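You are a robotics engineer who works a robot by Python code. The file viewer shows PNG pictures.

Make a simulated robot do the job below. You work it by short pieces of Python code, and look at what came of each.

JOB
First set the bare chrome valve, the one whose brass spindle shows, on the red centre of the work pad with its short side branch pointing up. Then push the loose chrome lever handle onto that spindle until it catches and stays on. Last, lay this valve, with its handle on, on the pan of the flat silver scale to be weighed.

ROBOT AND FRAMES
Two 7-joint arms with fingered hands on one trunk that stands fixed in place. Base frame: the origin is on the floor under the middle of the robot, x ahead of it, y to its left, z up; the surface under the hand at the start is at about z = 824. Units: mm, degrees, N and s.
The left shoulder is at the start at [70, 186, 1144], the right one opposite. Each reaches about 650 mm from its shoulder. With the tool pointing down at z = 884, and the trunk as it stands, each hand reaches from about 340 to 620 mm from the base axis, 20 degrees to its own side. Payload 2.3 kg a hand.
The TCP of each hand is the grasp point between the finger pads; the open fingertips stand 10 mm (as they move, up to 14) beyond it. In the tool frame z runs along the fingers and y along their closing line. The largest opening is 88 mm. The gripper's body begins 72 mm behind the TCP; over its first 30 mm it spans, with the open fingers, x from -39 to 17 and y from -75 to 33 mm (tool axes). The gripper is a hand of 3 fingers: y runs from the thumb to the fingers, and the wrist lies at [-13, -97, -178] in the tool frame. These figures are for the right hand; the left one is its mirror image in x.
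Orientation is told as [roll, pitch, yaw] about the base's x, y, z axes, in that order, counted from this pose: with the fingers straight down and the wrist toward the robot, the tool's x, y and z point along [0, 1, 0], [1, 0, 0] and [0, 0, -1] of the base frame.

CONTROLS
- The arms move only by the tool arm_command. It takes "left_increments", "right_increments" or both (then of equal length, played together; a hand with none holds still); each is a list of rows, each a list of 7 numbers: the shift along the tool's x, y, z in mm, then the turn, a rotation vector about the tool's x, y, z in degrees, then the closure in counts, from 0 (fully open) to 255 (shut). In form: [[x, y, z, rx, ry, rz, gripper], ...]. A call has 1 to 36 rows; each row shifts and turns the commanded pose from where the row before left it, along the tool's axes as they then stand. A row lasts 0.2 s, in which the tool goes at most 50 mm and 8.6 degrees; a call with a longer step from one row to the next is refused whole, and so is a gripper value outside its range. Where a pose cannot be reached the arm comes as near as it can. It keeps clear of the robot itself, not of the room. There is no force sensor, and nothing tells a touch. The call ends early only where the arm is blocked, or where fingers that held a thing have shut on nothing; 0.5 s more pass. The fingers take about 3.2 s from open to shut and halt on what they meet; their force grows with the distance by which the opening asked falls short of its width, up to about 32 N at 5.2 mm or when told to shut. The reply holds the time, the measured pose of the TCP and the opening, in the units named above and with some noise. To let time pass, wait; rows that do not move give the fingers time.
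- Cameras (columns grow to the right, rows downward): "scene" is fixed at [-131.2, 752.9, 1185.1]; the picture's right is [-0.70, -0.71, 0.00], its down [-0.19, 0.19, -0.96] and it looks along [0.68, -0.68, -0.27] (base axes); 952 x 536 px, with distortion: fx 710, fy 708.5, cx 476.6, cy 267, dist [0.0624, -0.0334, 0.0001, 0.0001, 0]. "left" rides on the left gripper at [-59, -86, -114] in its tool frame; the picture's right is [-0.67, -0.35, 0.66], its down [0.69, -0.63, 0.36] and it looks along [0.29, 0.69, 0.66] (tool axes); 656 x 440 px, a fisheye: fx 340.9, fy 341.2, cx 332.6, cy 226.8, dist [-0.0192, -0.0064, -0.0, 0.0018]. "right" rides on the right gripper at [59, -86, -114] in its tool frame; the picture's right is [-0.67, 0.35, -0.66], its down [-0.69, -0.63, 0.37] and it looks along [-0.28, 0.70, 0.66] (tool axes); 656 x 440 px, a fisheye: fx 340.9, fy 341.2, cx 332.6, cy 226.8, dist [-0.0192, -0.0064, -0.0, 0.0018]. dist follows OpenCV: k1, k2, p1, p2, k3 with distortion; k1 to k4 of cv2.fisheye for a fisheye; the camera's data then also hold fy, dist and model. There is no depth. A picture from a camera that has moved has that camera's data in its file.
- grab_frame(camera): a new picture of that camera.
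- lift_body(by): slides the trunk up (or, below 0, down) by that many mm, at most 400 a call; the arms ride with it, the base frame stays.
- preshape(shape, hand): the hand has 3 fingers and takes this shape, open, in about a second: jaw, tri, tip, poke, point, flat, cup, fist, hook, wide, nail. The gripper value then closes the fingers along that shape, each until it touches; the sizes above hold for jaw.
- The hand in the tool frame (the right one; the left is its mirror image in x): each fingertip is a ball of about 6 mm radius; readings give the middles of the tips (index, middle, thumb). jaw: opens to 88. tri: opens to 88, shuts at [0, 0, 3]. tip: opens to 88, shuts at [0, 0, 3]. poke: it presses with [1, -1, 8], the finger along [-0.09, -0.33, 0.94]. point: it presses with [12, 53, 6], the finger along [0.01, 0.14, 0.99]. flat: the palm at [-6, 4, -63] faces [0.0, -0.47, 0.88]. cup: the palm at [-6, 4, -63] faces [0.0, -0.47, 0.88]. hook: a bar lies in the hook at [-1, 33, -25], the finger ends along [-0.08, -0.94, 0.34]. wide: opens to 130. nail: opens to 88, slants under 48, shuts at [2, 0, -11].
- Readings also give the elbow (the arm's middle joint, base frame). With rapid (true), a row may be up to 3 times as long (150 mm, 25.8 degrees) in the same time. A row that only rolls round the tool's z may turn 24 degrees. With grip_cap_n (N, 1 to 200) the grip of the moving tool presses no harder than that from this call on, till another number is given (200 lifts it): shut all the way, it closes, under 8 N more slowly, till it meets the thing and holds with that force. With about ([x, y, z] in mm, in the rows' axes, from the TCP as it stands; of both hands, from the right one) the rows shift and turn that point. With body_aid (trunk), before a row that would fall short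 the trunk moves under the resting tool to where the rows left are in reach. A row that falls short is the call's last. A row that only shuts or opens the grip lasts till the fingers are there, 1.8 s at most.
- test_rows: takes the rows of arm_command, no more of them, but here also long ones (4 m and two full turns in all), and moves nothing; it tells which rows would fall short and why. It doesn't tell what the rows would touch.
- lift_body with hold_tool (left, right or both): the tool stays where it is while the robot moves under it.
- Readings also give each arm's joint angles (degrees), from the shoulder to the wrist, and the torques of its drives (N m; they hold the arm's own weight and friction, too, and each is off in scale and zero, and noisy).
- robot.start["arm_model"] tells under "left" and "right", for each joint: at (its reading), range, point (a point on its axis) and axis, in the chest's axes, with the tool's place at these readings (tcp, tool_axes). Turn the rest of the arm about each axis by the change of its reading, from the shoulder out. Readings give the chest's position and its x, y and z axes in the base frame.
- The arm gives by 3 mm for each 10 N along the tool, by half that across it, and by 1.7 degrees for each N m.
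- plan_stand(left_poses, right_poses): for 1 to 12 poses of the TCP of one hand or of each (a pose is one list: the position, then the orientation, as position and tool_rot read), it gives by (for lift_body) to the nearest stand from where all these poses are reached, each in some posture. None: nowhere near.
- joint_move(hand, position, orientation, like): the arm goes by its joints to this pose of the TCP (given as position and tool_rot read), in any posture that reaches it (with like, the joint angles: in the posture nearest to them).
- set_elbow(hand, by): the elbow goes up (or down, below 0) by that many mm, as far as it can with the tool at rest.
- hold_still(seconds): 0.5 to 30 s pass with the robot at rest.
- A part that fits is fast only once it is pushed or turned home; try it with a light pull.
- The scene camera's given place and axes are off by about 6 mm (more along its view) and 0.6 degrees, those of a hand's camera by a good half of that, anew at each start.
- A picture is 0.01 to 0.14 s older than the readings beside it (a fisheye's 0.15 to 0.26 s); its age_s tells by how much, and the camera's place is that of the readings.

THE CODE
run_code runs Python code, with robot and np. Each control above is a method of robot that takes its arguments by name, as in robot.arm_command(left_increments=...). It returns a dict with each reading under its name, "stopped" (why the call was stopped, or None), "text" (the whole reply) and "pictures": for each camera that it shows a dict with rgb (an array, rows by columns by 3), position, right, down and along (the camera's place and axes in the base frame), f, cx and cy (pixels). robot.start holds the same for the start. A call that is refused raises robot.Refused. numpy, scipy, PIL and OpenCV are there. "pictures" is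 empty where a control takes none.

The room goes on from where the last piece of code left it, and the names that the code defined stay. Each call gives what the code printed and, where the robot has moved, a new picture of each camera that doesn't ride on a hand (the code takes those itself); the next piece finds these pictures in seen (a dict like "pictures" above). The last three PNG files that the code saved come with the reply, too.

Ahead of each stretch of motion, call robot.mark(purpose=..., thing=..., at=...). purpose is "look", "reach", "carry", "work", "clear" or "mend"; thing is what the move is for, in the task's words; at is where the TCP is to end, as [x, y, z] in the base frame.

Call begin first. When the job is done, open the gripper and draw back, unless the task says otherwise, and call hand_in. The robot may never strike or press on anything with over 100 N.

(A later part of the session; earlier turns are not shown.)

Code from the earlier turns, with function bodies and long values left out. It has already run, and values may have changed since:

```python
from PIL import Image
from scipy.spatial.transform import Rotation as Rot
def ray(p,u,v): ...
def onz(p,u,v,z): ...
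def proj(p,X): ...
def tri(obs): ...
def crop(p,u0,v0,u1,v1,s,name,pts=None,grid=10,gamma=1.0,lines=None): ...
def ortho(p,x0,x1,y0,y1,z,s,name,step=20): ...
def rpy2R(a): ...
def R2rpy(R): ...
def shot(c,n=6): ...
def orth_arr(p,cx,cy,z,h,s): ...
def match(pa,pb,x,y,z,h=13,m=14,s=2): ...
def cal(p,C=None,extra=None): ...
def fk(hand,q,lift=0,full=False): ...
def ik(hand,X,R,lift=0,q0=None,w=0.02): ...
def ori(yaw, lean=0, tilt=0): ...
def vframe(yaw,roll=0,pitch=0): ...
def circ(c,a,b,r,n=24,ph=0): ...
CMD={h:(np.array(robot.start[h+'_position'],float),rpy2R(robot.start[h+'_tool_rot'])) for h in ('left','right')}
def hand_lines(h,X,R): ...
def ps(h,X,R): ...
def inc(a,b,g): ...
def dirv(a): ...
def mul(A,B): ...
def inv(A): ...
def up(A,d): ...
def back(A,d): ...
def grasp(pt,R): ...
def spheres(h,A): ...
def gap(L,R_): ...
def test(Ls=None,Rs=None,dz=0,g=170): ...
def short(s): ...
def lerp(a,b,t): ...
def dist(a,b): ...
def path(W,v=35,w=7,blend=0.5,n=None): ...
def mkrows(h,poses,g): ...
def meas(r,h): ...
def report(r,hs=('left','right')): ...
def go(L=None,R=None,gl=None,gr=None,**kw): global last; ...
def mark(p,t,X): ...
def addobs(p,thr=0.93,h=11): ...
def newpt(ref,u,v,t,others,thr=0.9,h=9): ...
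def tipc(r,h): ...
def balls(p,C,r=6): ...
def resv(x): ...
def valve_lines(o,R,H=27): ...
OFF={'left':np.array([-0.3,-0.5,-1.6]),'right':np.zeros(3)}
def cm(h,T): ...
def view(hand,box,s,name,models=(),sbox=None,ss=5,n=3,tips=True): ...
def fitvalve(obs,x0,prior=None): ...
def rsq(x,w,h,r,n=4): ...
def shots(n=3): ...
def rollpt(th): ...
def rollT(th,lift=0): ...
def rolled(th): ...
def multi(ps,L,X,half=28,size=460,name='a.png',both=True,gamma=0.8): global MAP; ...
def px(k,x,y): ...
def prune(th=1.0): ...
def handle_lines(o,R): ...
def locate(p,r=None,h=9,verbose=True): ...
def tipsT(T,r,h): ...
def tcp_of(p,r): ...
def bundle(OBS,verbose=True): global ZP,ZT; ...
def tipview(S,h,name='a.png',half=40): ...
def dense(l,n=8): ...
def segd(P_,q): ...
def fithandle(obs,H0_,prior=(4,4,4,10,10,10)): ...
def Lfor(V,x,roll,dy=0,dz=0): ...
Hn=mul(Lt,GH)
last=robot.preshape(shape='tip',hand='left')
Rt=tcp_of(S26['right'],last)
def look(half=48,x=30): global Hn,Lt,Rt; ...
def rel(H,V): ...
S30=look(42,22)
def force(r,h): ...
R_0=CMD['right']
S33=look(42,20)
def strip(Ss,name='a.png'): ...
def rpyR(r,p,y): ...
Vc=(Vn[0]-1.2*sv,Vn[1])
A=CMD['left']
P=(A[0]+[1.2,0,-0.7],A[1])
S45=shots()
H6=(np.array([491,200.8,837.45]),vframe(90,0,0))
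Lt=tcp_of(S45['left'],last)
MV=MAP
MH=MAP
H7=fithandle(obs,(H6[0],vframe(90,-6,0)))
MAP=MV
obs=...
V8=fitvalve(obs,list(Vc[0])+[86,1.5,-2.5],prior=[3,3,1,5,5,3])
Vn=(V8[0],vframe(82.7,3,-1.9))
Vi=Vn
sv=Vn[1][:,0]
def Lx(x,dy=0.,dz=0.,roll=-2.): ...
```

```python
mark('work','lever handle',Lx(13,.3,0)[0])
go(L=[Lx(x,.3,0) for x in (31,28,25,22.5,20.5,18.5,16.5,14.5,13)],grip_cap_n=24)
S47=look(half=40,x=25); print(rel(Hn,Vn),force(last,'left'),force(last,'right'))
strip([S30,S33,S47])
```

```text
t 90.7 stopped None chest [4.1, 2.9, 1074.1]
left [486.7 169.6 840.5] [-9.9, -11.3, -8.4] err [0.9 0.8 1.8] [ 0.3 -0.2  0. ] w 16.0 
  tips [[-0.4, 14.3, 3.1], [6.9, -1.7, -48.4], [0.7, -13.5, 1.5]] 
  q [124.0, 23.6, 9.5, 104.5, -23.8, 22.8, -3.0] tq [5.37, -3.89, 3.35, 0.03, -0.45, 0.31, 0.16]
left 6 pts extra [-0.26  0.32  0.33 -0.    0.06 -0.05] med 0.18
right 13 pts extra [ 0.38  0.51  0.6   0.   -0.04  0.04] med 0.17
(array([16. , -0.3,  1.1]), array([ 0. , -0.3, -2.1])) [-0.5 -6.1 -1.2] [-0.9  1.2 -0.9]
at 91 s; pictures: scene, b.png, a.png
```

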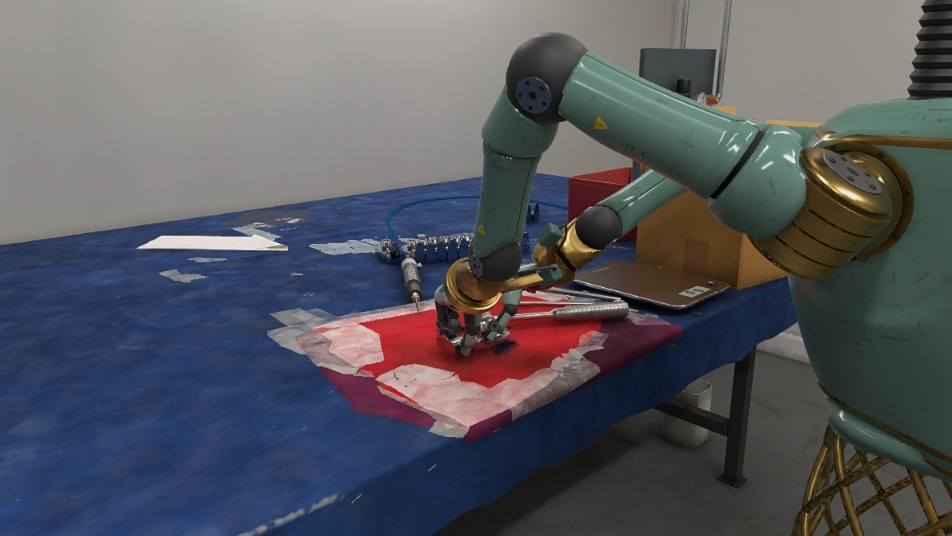

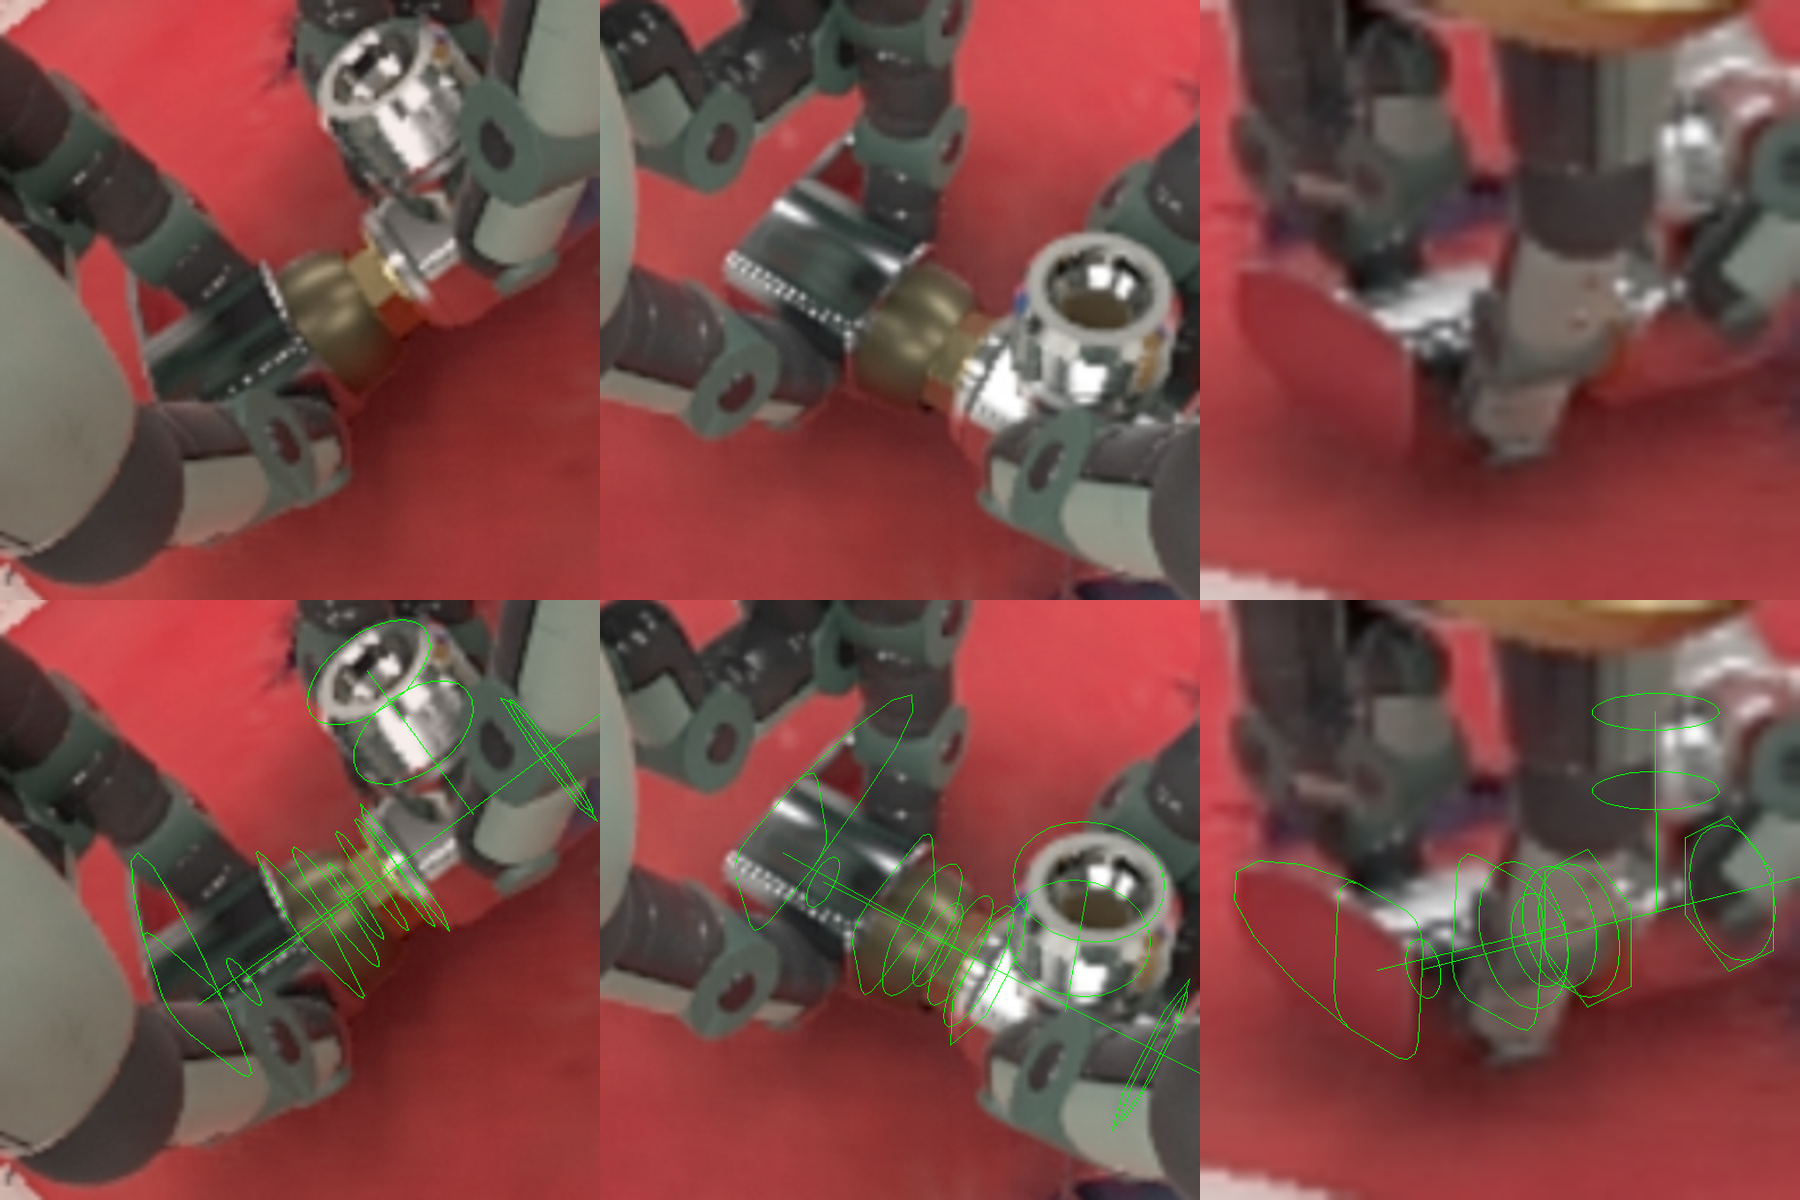

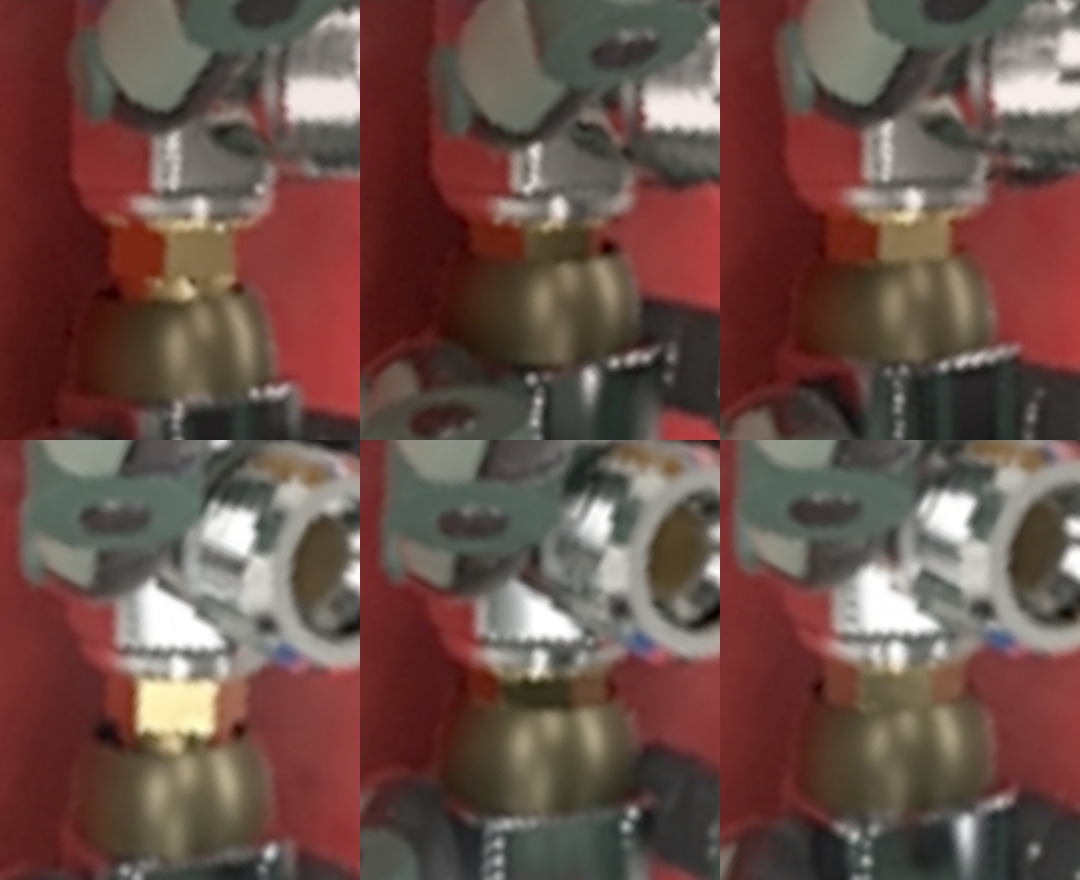

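```python
mark('work','lever handle',Lx(5,.3,-.3)[0])
go(L=[Lx(x,.3,-.2) for x in (12,11)],grip_cap_n=32)
def Rx(d,dz=0): return (R_0[0]+sv*d+[0,0,dz],R_0[1])
go(L=[Lx(x,.3,-.4) for x in (9.5,8,6.5,5)],R=[Rx(d) for d in (1,2,3,4)])
S48=look(half=40,x=25); print(rel(Hn,Vn),force(last,'left'),force(last,'right'))
strip([S33,S47,S48])
```

```text
t 91.3 stopped None chest [4.1, 2.9, 1074.1]
left [486.  170.  840.7] [-10.0, -11.3, -8.2] err [0.4 3.2 2.3] [ 0.2 -0.2  0.2] w 15.2 
  tips [[-0.4, 14.3, 3.1], [6.9, -1.7, -48.4], [0.7, -13.5, 1.5]] 
  q [124.0, 23.0, 9.4, 104.7, -23.2, 23.2, -2.9] tq [5.05, -4.52, 3.94, 0.7, -0.72, 0.04, 0.19]
t 92.6 stopped None chest [4.8, 0.8, 1072.9]
left [486.7 163.1 839.7] [-9.9, -11.2, -8.1] err [1.9 2.2 1.7] [ 0.3 -0.1  0.3] w 14.8 
  tips [[-0.4, 14.3, 3.1], [6.9, -1.7, -48.4], [1.4, -13.1, 1.7]] 
  q [124.0, 22.0, 9.3, 105.1, -22.2, 23.9, -2.9] tq [4.72, -6.45, 5.78, 1.17, -1.08, -0.07, 0.29]
right [484.9 134.9 845.2] [37.3, 3.3, -1.8] err [-0.8 -5.7  2.9] [-0.4  0.  -0.3] w 13.4 
  tips [[5.4, 10.1, 1.8], [-9.9, 11.7, 3.3], [-2.1, -12.5, 2.2]] 
  q [94.6, -4.6, 57.9, 69.4, 54.7, 27.4, -55.7] tq [4.88, -3.93, 3.4, -0.03, -0.03, -1.46, 0.09]
left 8 pts extra [ 0.73 -0.9   0.99  0.   -0.02  0.03] med 0.41
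right 11 pts extra [-1.07  1.43  0.66  0.06 -0.04  0.14] med 0.17
(array([ 8.4, -0.3,  0.2]), array([ 0.3, -0.4, -2. ])) [  0.  -14.   -4.1] [ 5.1 15.1 -4.7]
at 93 s; pictures: scene, b.png, a.png
```

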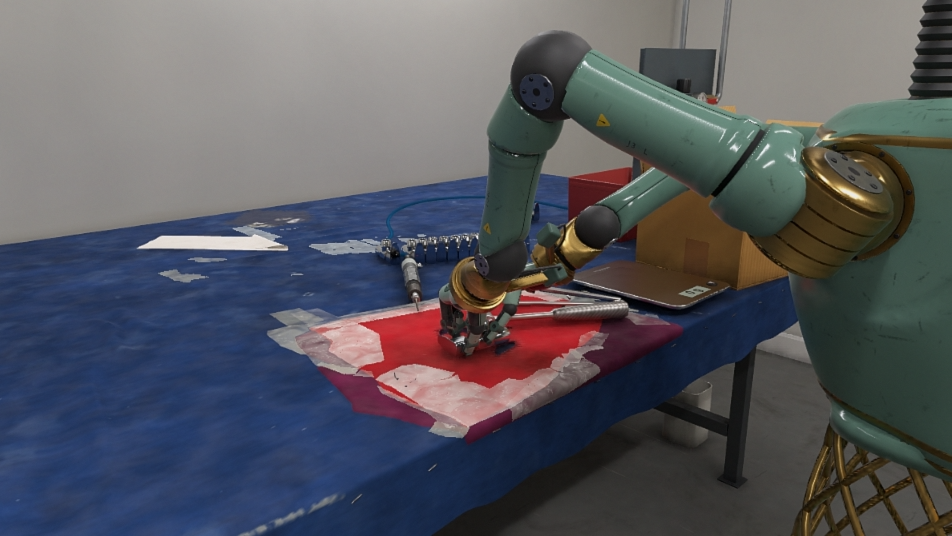

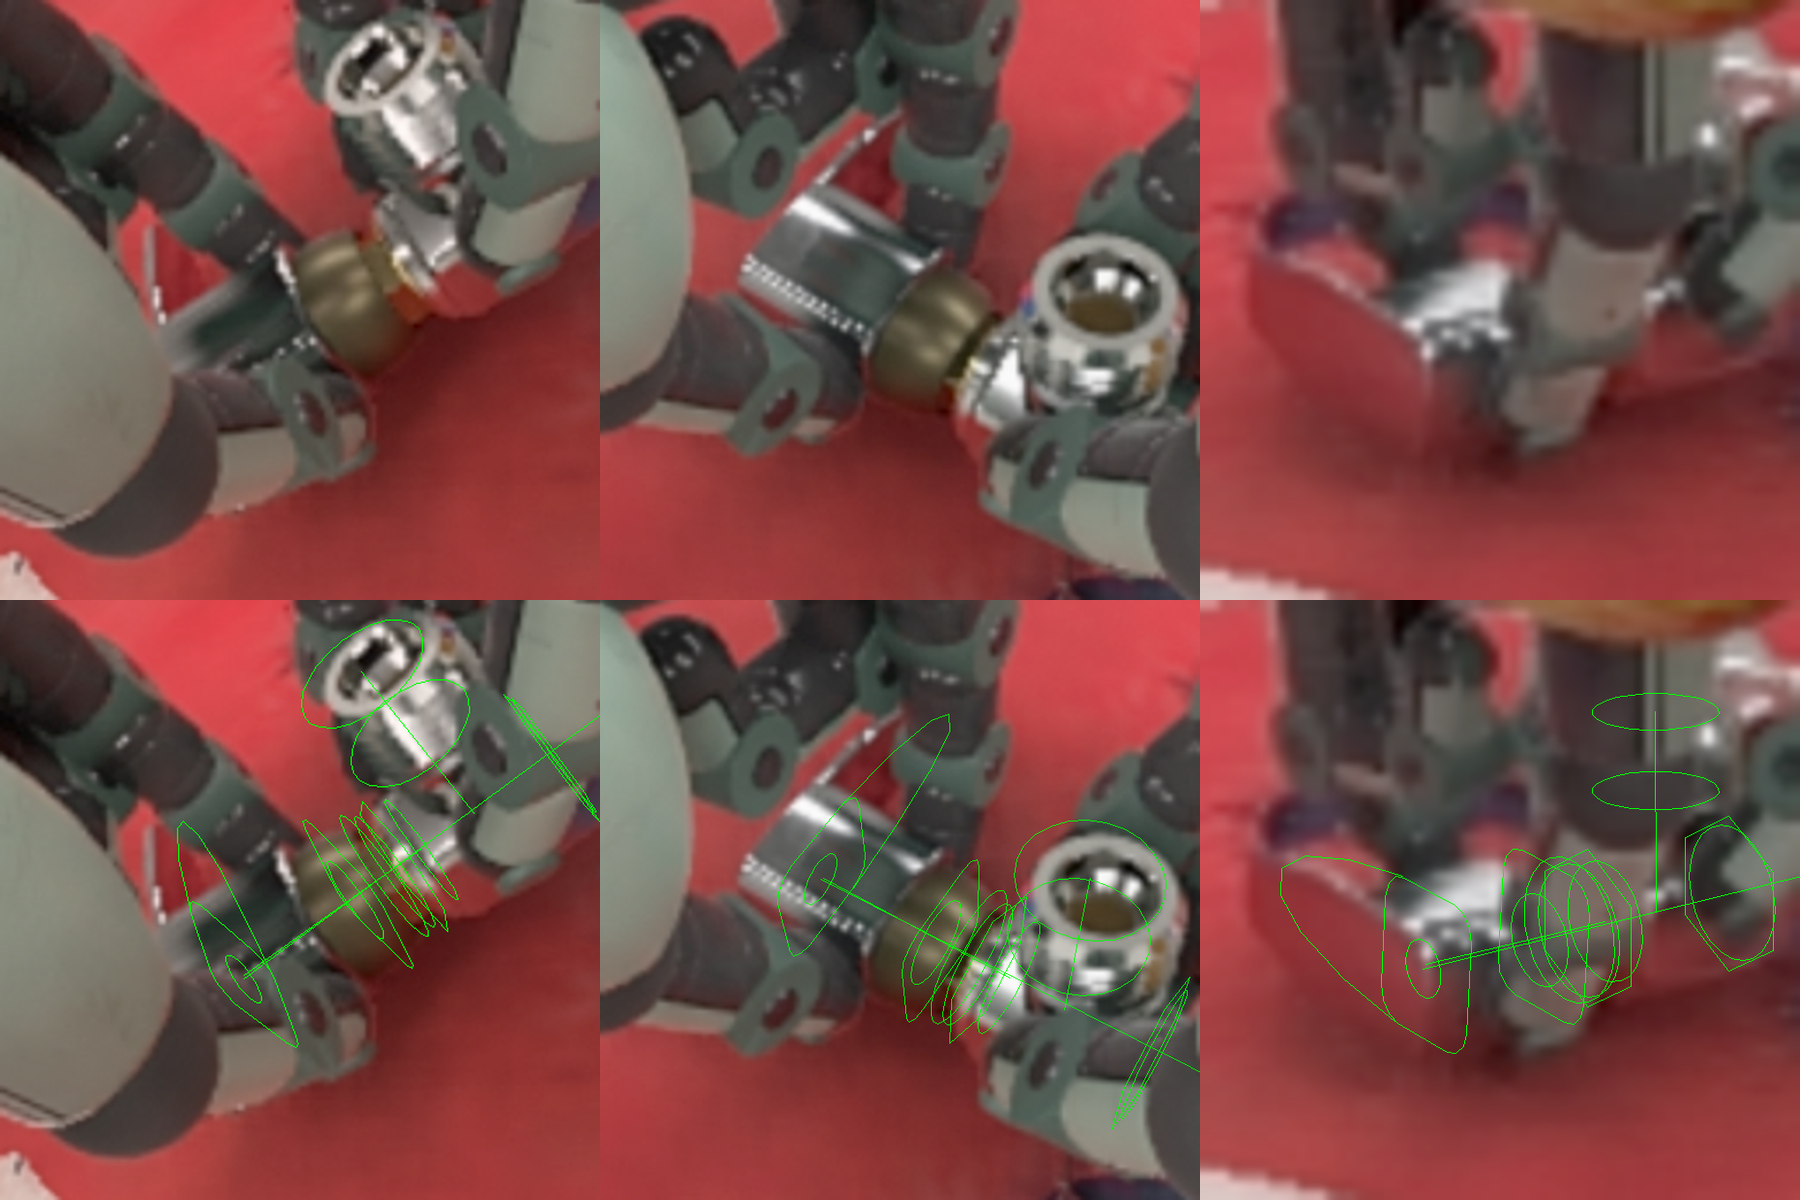

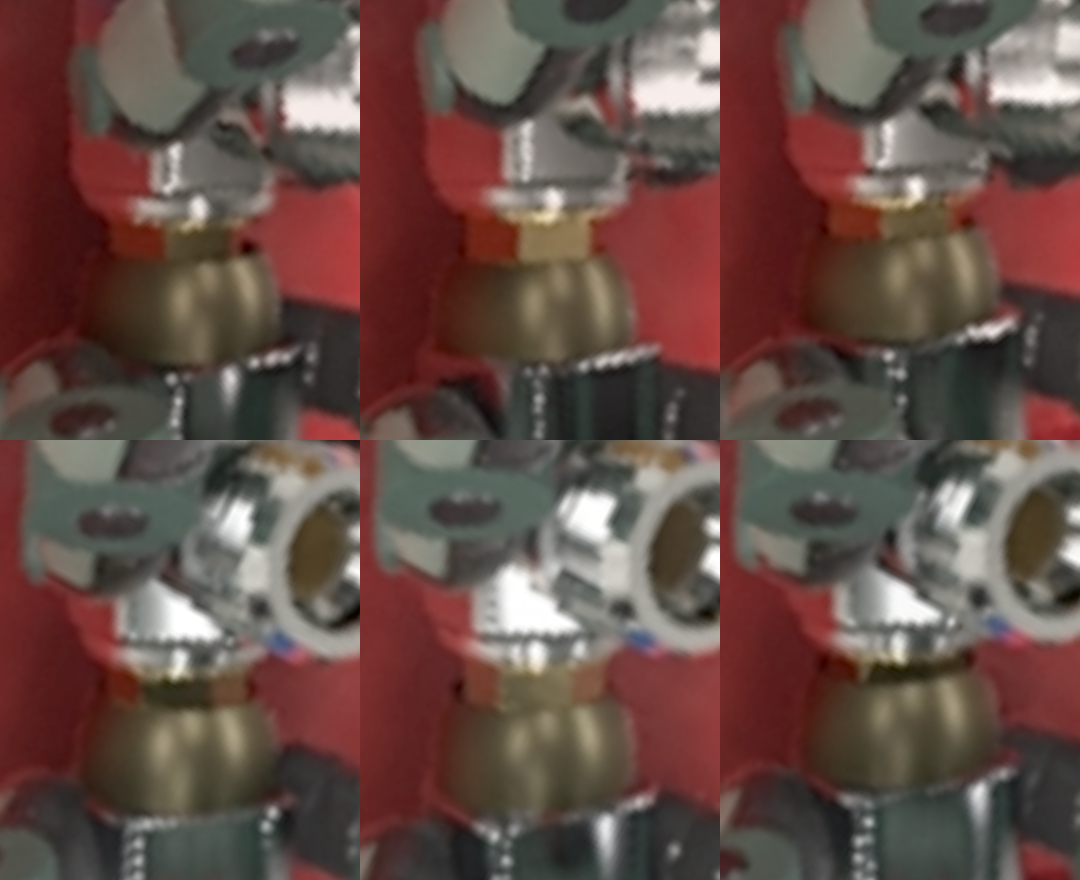

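```python
Hg=mul(Vn,([14.5,0,0],vframe(0,-18,0))); Vg=(Vn[0]-2*sv,Vn[1])
multi(S48.values(),valve_lines(*Vg,H=28)+handle_lines(*Hg),Vn[0]+Vn[1]@[20,0,5],half=32,size=660,name='a.png',gamma=.7)
print((tipsT(Lt,last,'left')-Hg[0])@Hg[1]); print((tipsT(Rt,last,'right')-Vg[0])@Vg[1])
Image.fromarray(np.hstack([S48['left']['rgb'],S48['right']['rgb']])).save('b.png')
```

```text
[[ 11.87742313 -12.90314789  -2.23821975]
 [ 29.74771322  -0.28302535  47.59074009]
 [ 14.13175742  14.35594545   0.55817204]]
[[  5.67962992 -10.70368544   7.99207935]
 [ -5.75508337 -13.29161031  -2.08015858]
 [ -2.28447141  11.29052093   3.52016966]]
at 93 s; pictures: a.png, b.png
```

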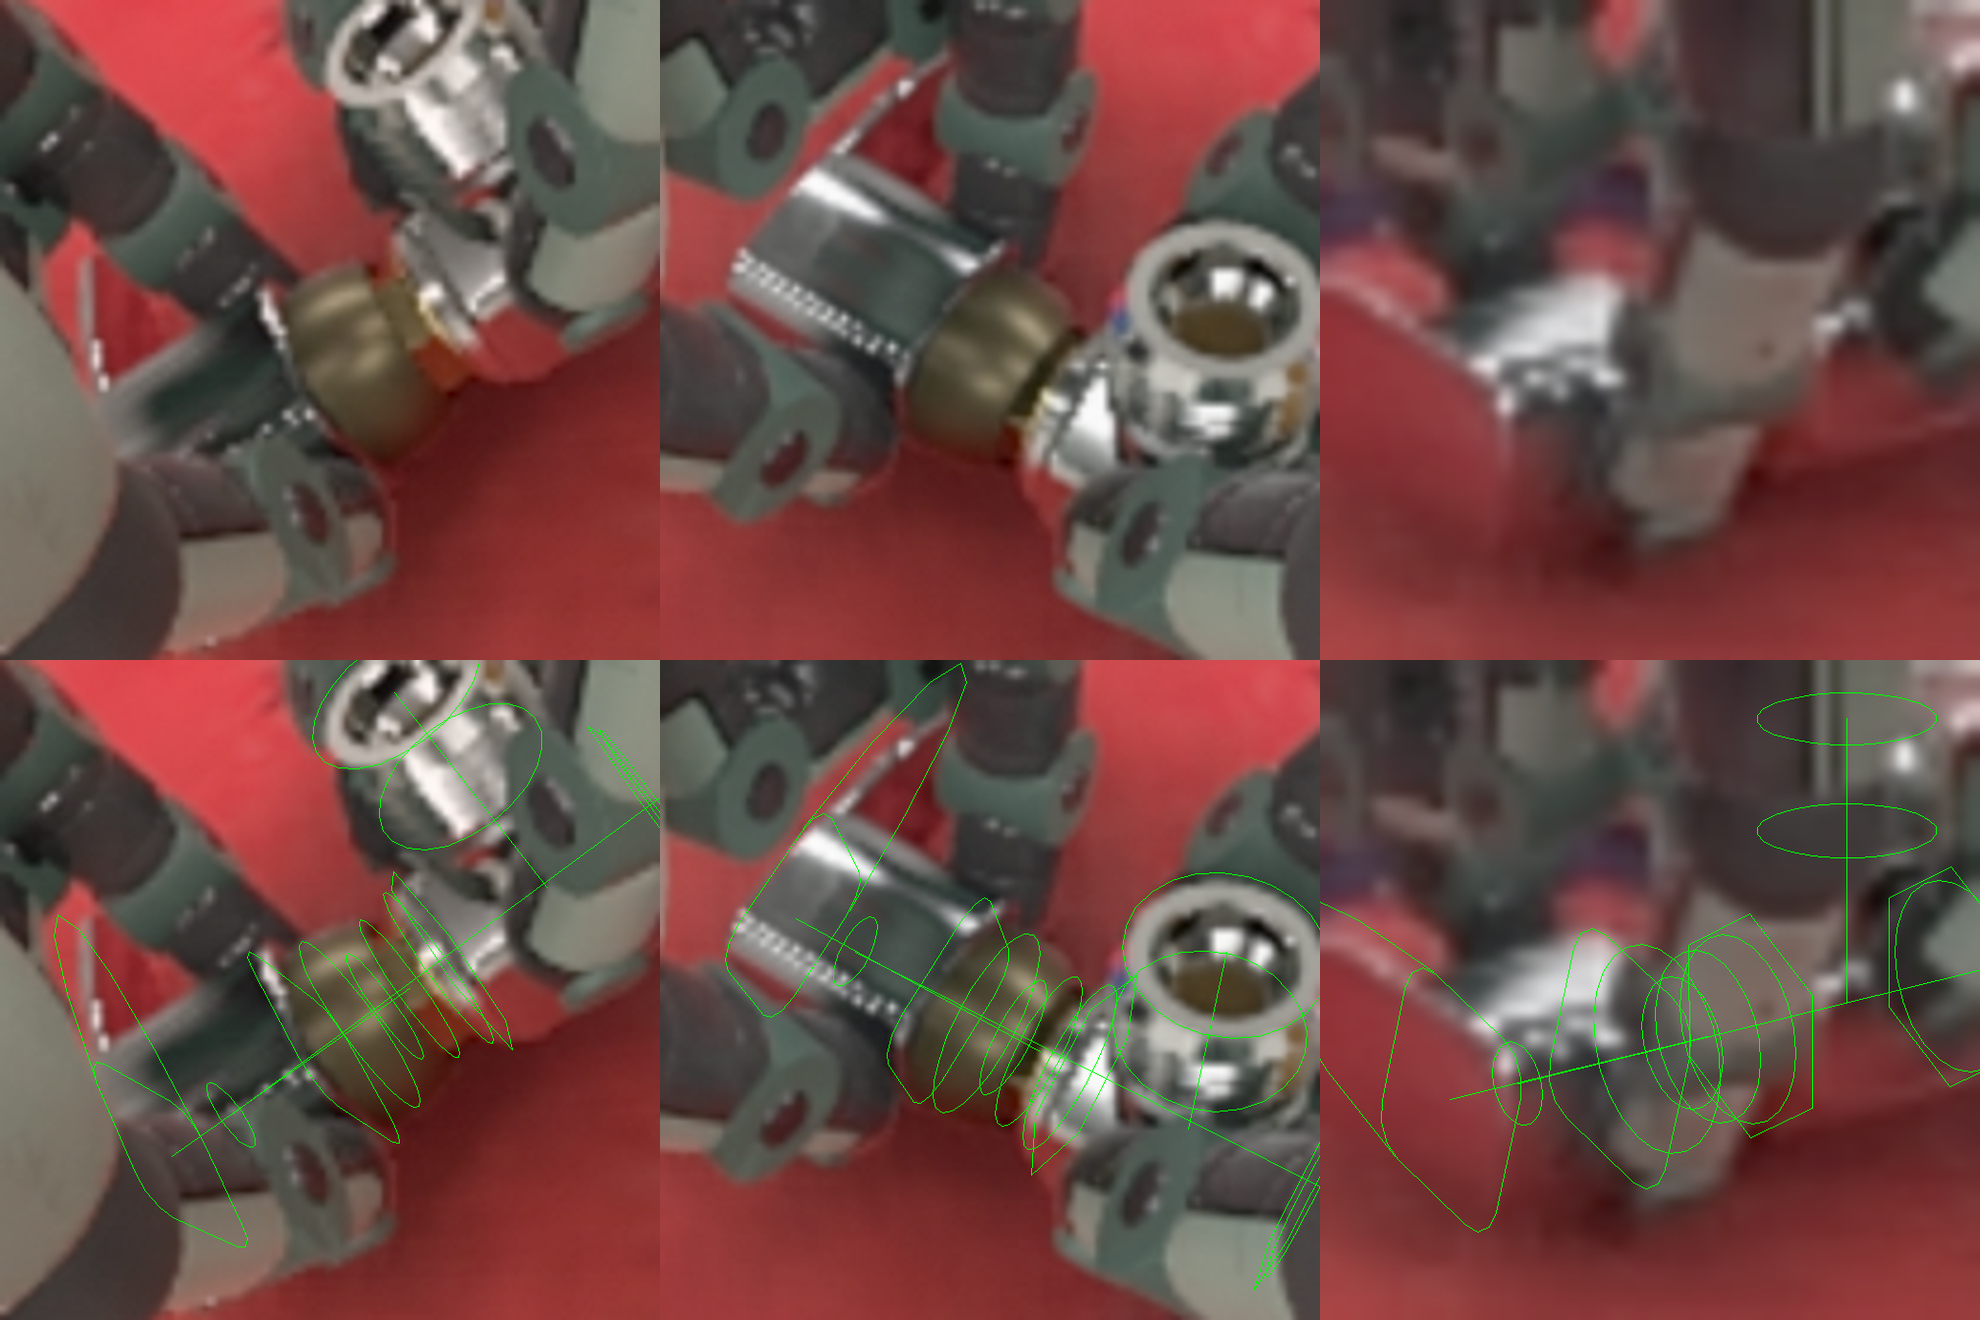

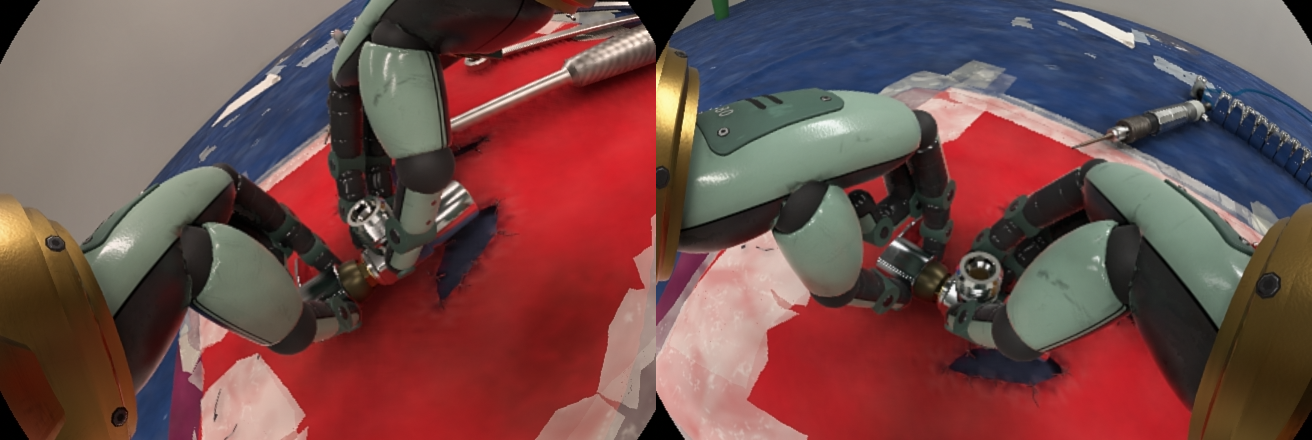

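```python
mark('work','lever handle',Lx(12,.3,0)[0])
go(L=[Lx(x,.3,-.2) for x in (7,9.5,11.5)],R=[Rx(d) for d in (2.7,1.3,0)],grip_cap_n=19)
S49=look(half=40,x=25); print(rel(Hn,Vn),force(last,'left'),force(last,'right'))
strip([S33,S47,S48,S49])
```

```text
t 93.6 stopped None chest [4.9, 1.1, 1073.9]
left [485.7 166.8 839.4] [-10.0, -11.1, -8.6] err [ 0.1 -0.5  0.9] [ 0.2  0.  -0.2] w 15.6 
  tips [[-0.4, 14.3, 3.1], [6.9, -1.7, -48.4], [-0.8, -14.0, 2.2]] 
  q [123.9, 23.5, 9.6, 104.9, -23.8, 23.1, -3.0] tq [4.86, -1.11, 1.84, -0.26, -0.23, 0.11, 0.08]
right [483.5 135.  844.6] [37.7, 3.1, -1.5] err [-1.7 -1.6  2.4] [ 0.  -0.2 -0. ] w 13.3 
  tips [[6.0, 10.9, 2.0], [-10.1, 12.9, 2.8], [-1.3, -12.9, 2.1]] 
  q [94.6, -4.1, 58.1, 70.2, 53.4, 27.5, -54.9] tq [4.41, -0.88, 1.7, 0.16, 0.06, -0.21, 0.0]
left 6 pts extra [ 1.47 -0.59 -1.2   0.02 -0.12  0.04] med 0.24
right 12 pts extra [-0.77  0.83  0.5   0.09 -0.02  0.09] med 0.16
(array([10.8, -0.3, -0.2]), array([-0.1, -0.3, -2. ])) [-2.6 -1.1 -0.1] [ 0.4  4.  -2.5]
at 94 s; pictures: scene, b.png, a.png
```

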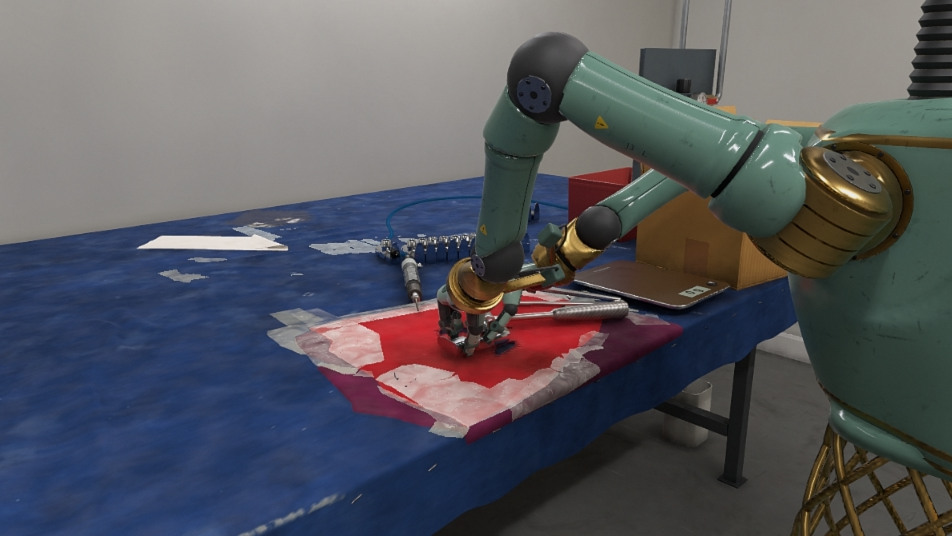

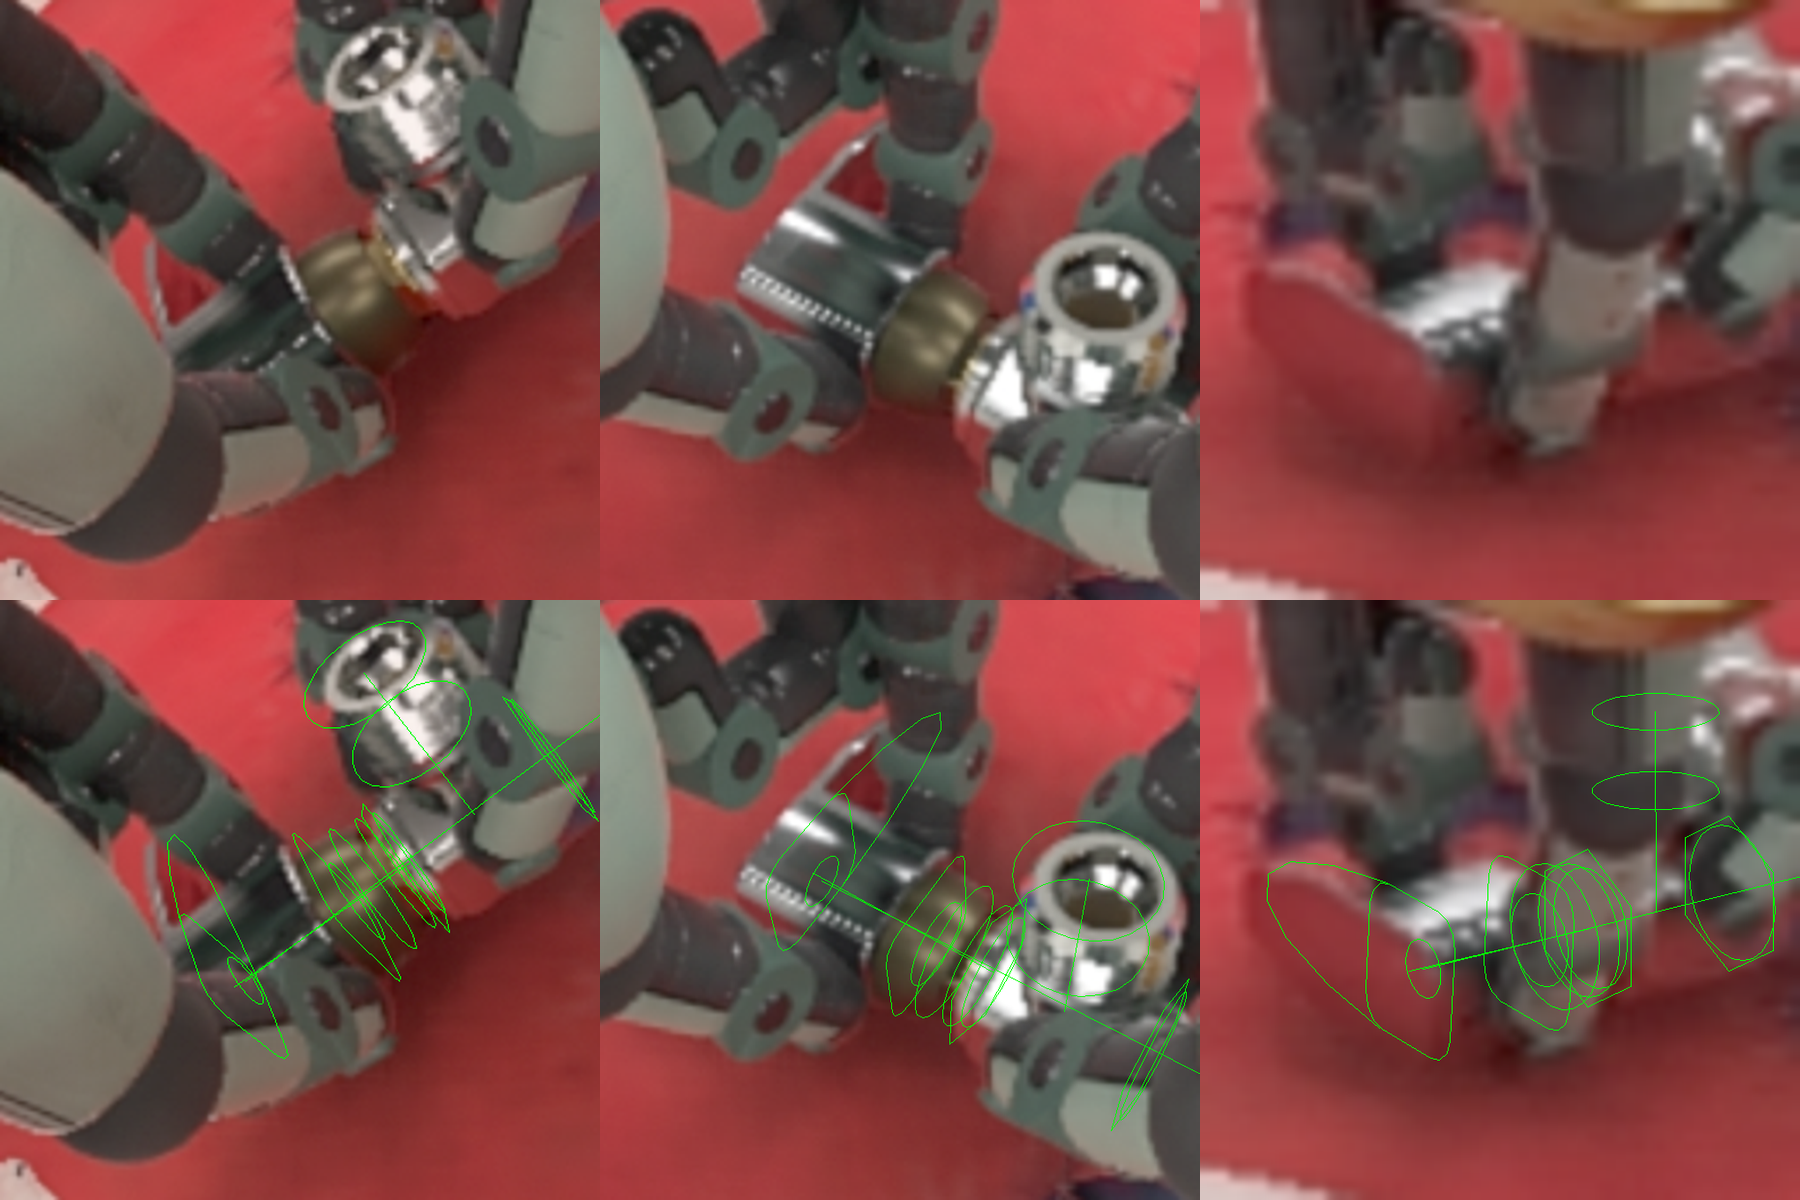

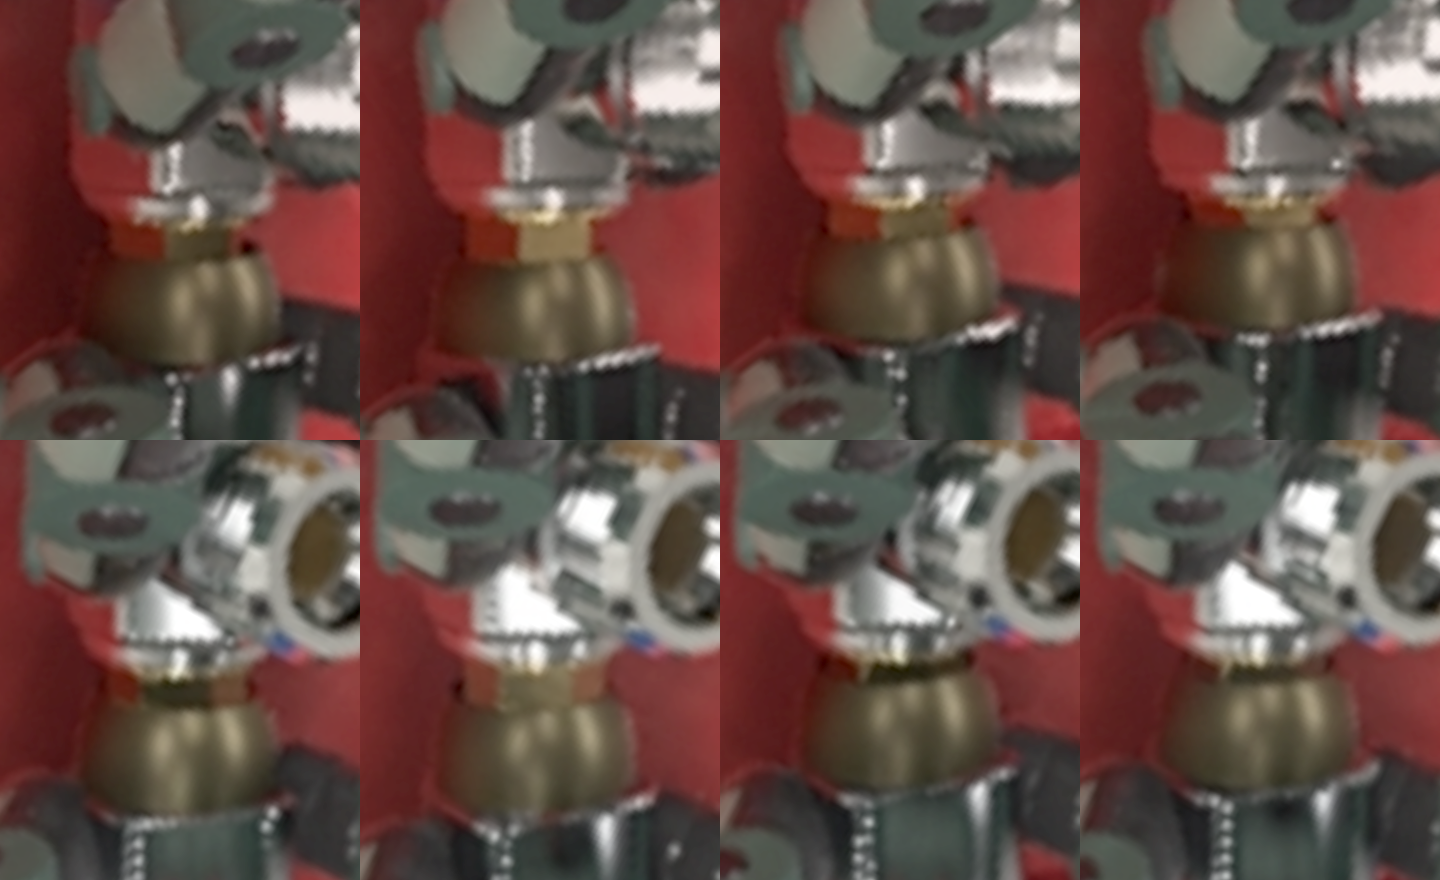

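```python
mark('work','lever handle',Lx(18,.3,0)[0])
go(L=[Lx(x,.3,-.1) for x in (13,15,16.7,18)],grip_cap_n=14)
S50=look(half=40,x=25); print(rel(Hn,Vn),force(last,'left'),force(last,'right'))
strip([S47,S48,S49,S50])
```

```text
t 94.8 stopped None chest [4.9, 0.8, 1073.9]
left [485.9 171.6 839. ] [-10.1, -11.0, -8.8] err [-0.6 -2.2  0.2] [ 0.2  0.2 -0.4] w 17.4 
  tips [[-0.4, 14.3, 3.1], [6.9, -1.7, -48.4], [-3.1, -14.2, 1.8]] 
  q [123.9, 25.1, 9.8, 104.3, -25.3, 21.9, -3.1] tq [6.09, 0.84, -0.03, -1.41, 0.31, 0.77, -0.05]
left 6 pts extra [ 1.37 -1.46 -0.26  0.04  0.03 -0.05] med 0.16
right 13 pts extra [ 0.33  0.9   1.42  0.   -0.03  0.02] med 0.09
(array([15.1,  0.4,  0.6]), array([-0.4, -0.1, -1.9])) [-3.   5.7  4.3] [ 0.7  0.  -3.9]
at 95 s; pictures: scene, b.png, a.png
```

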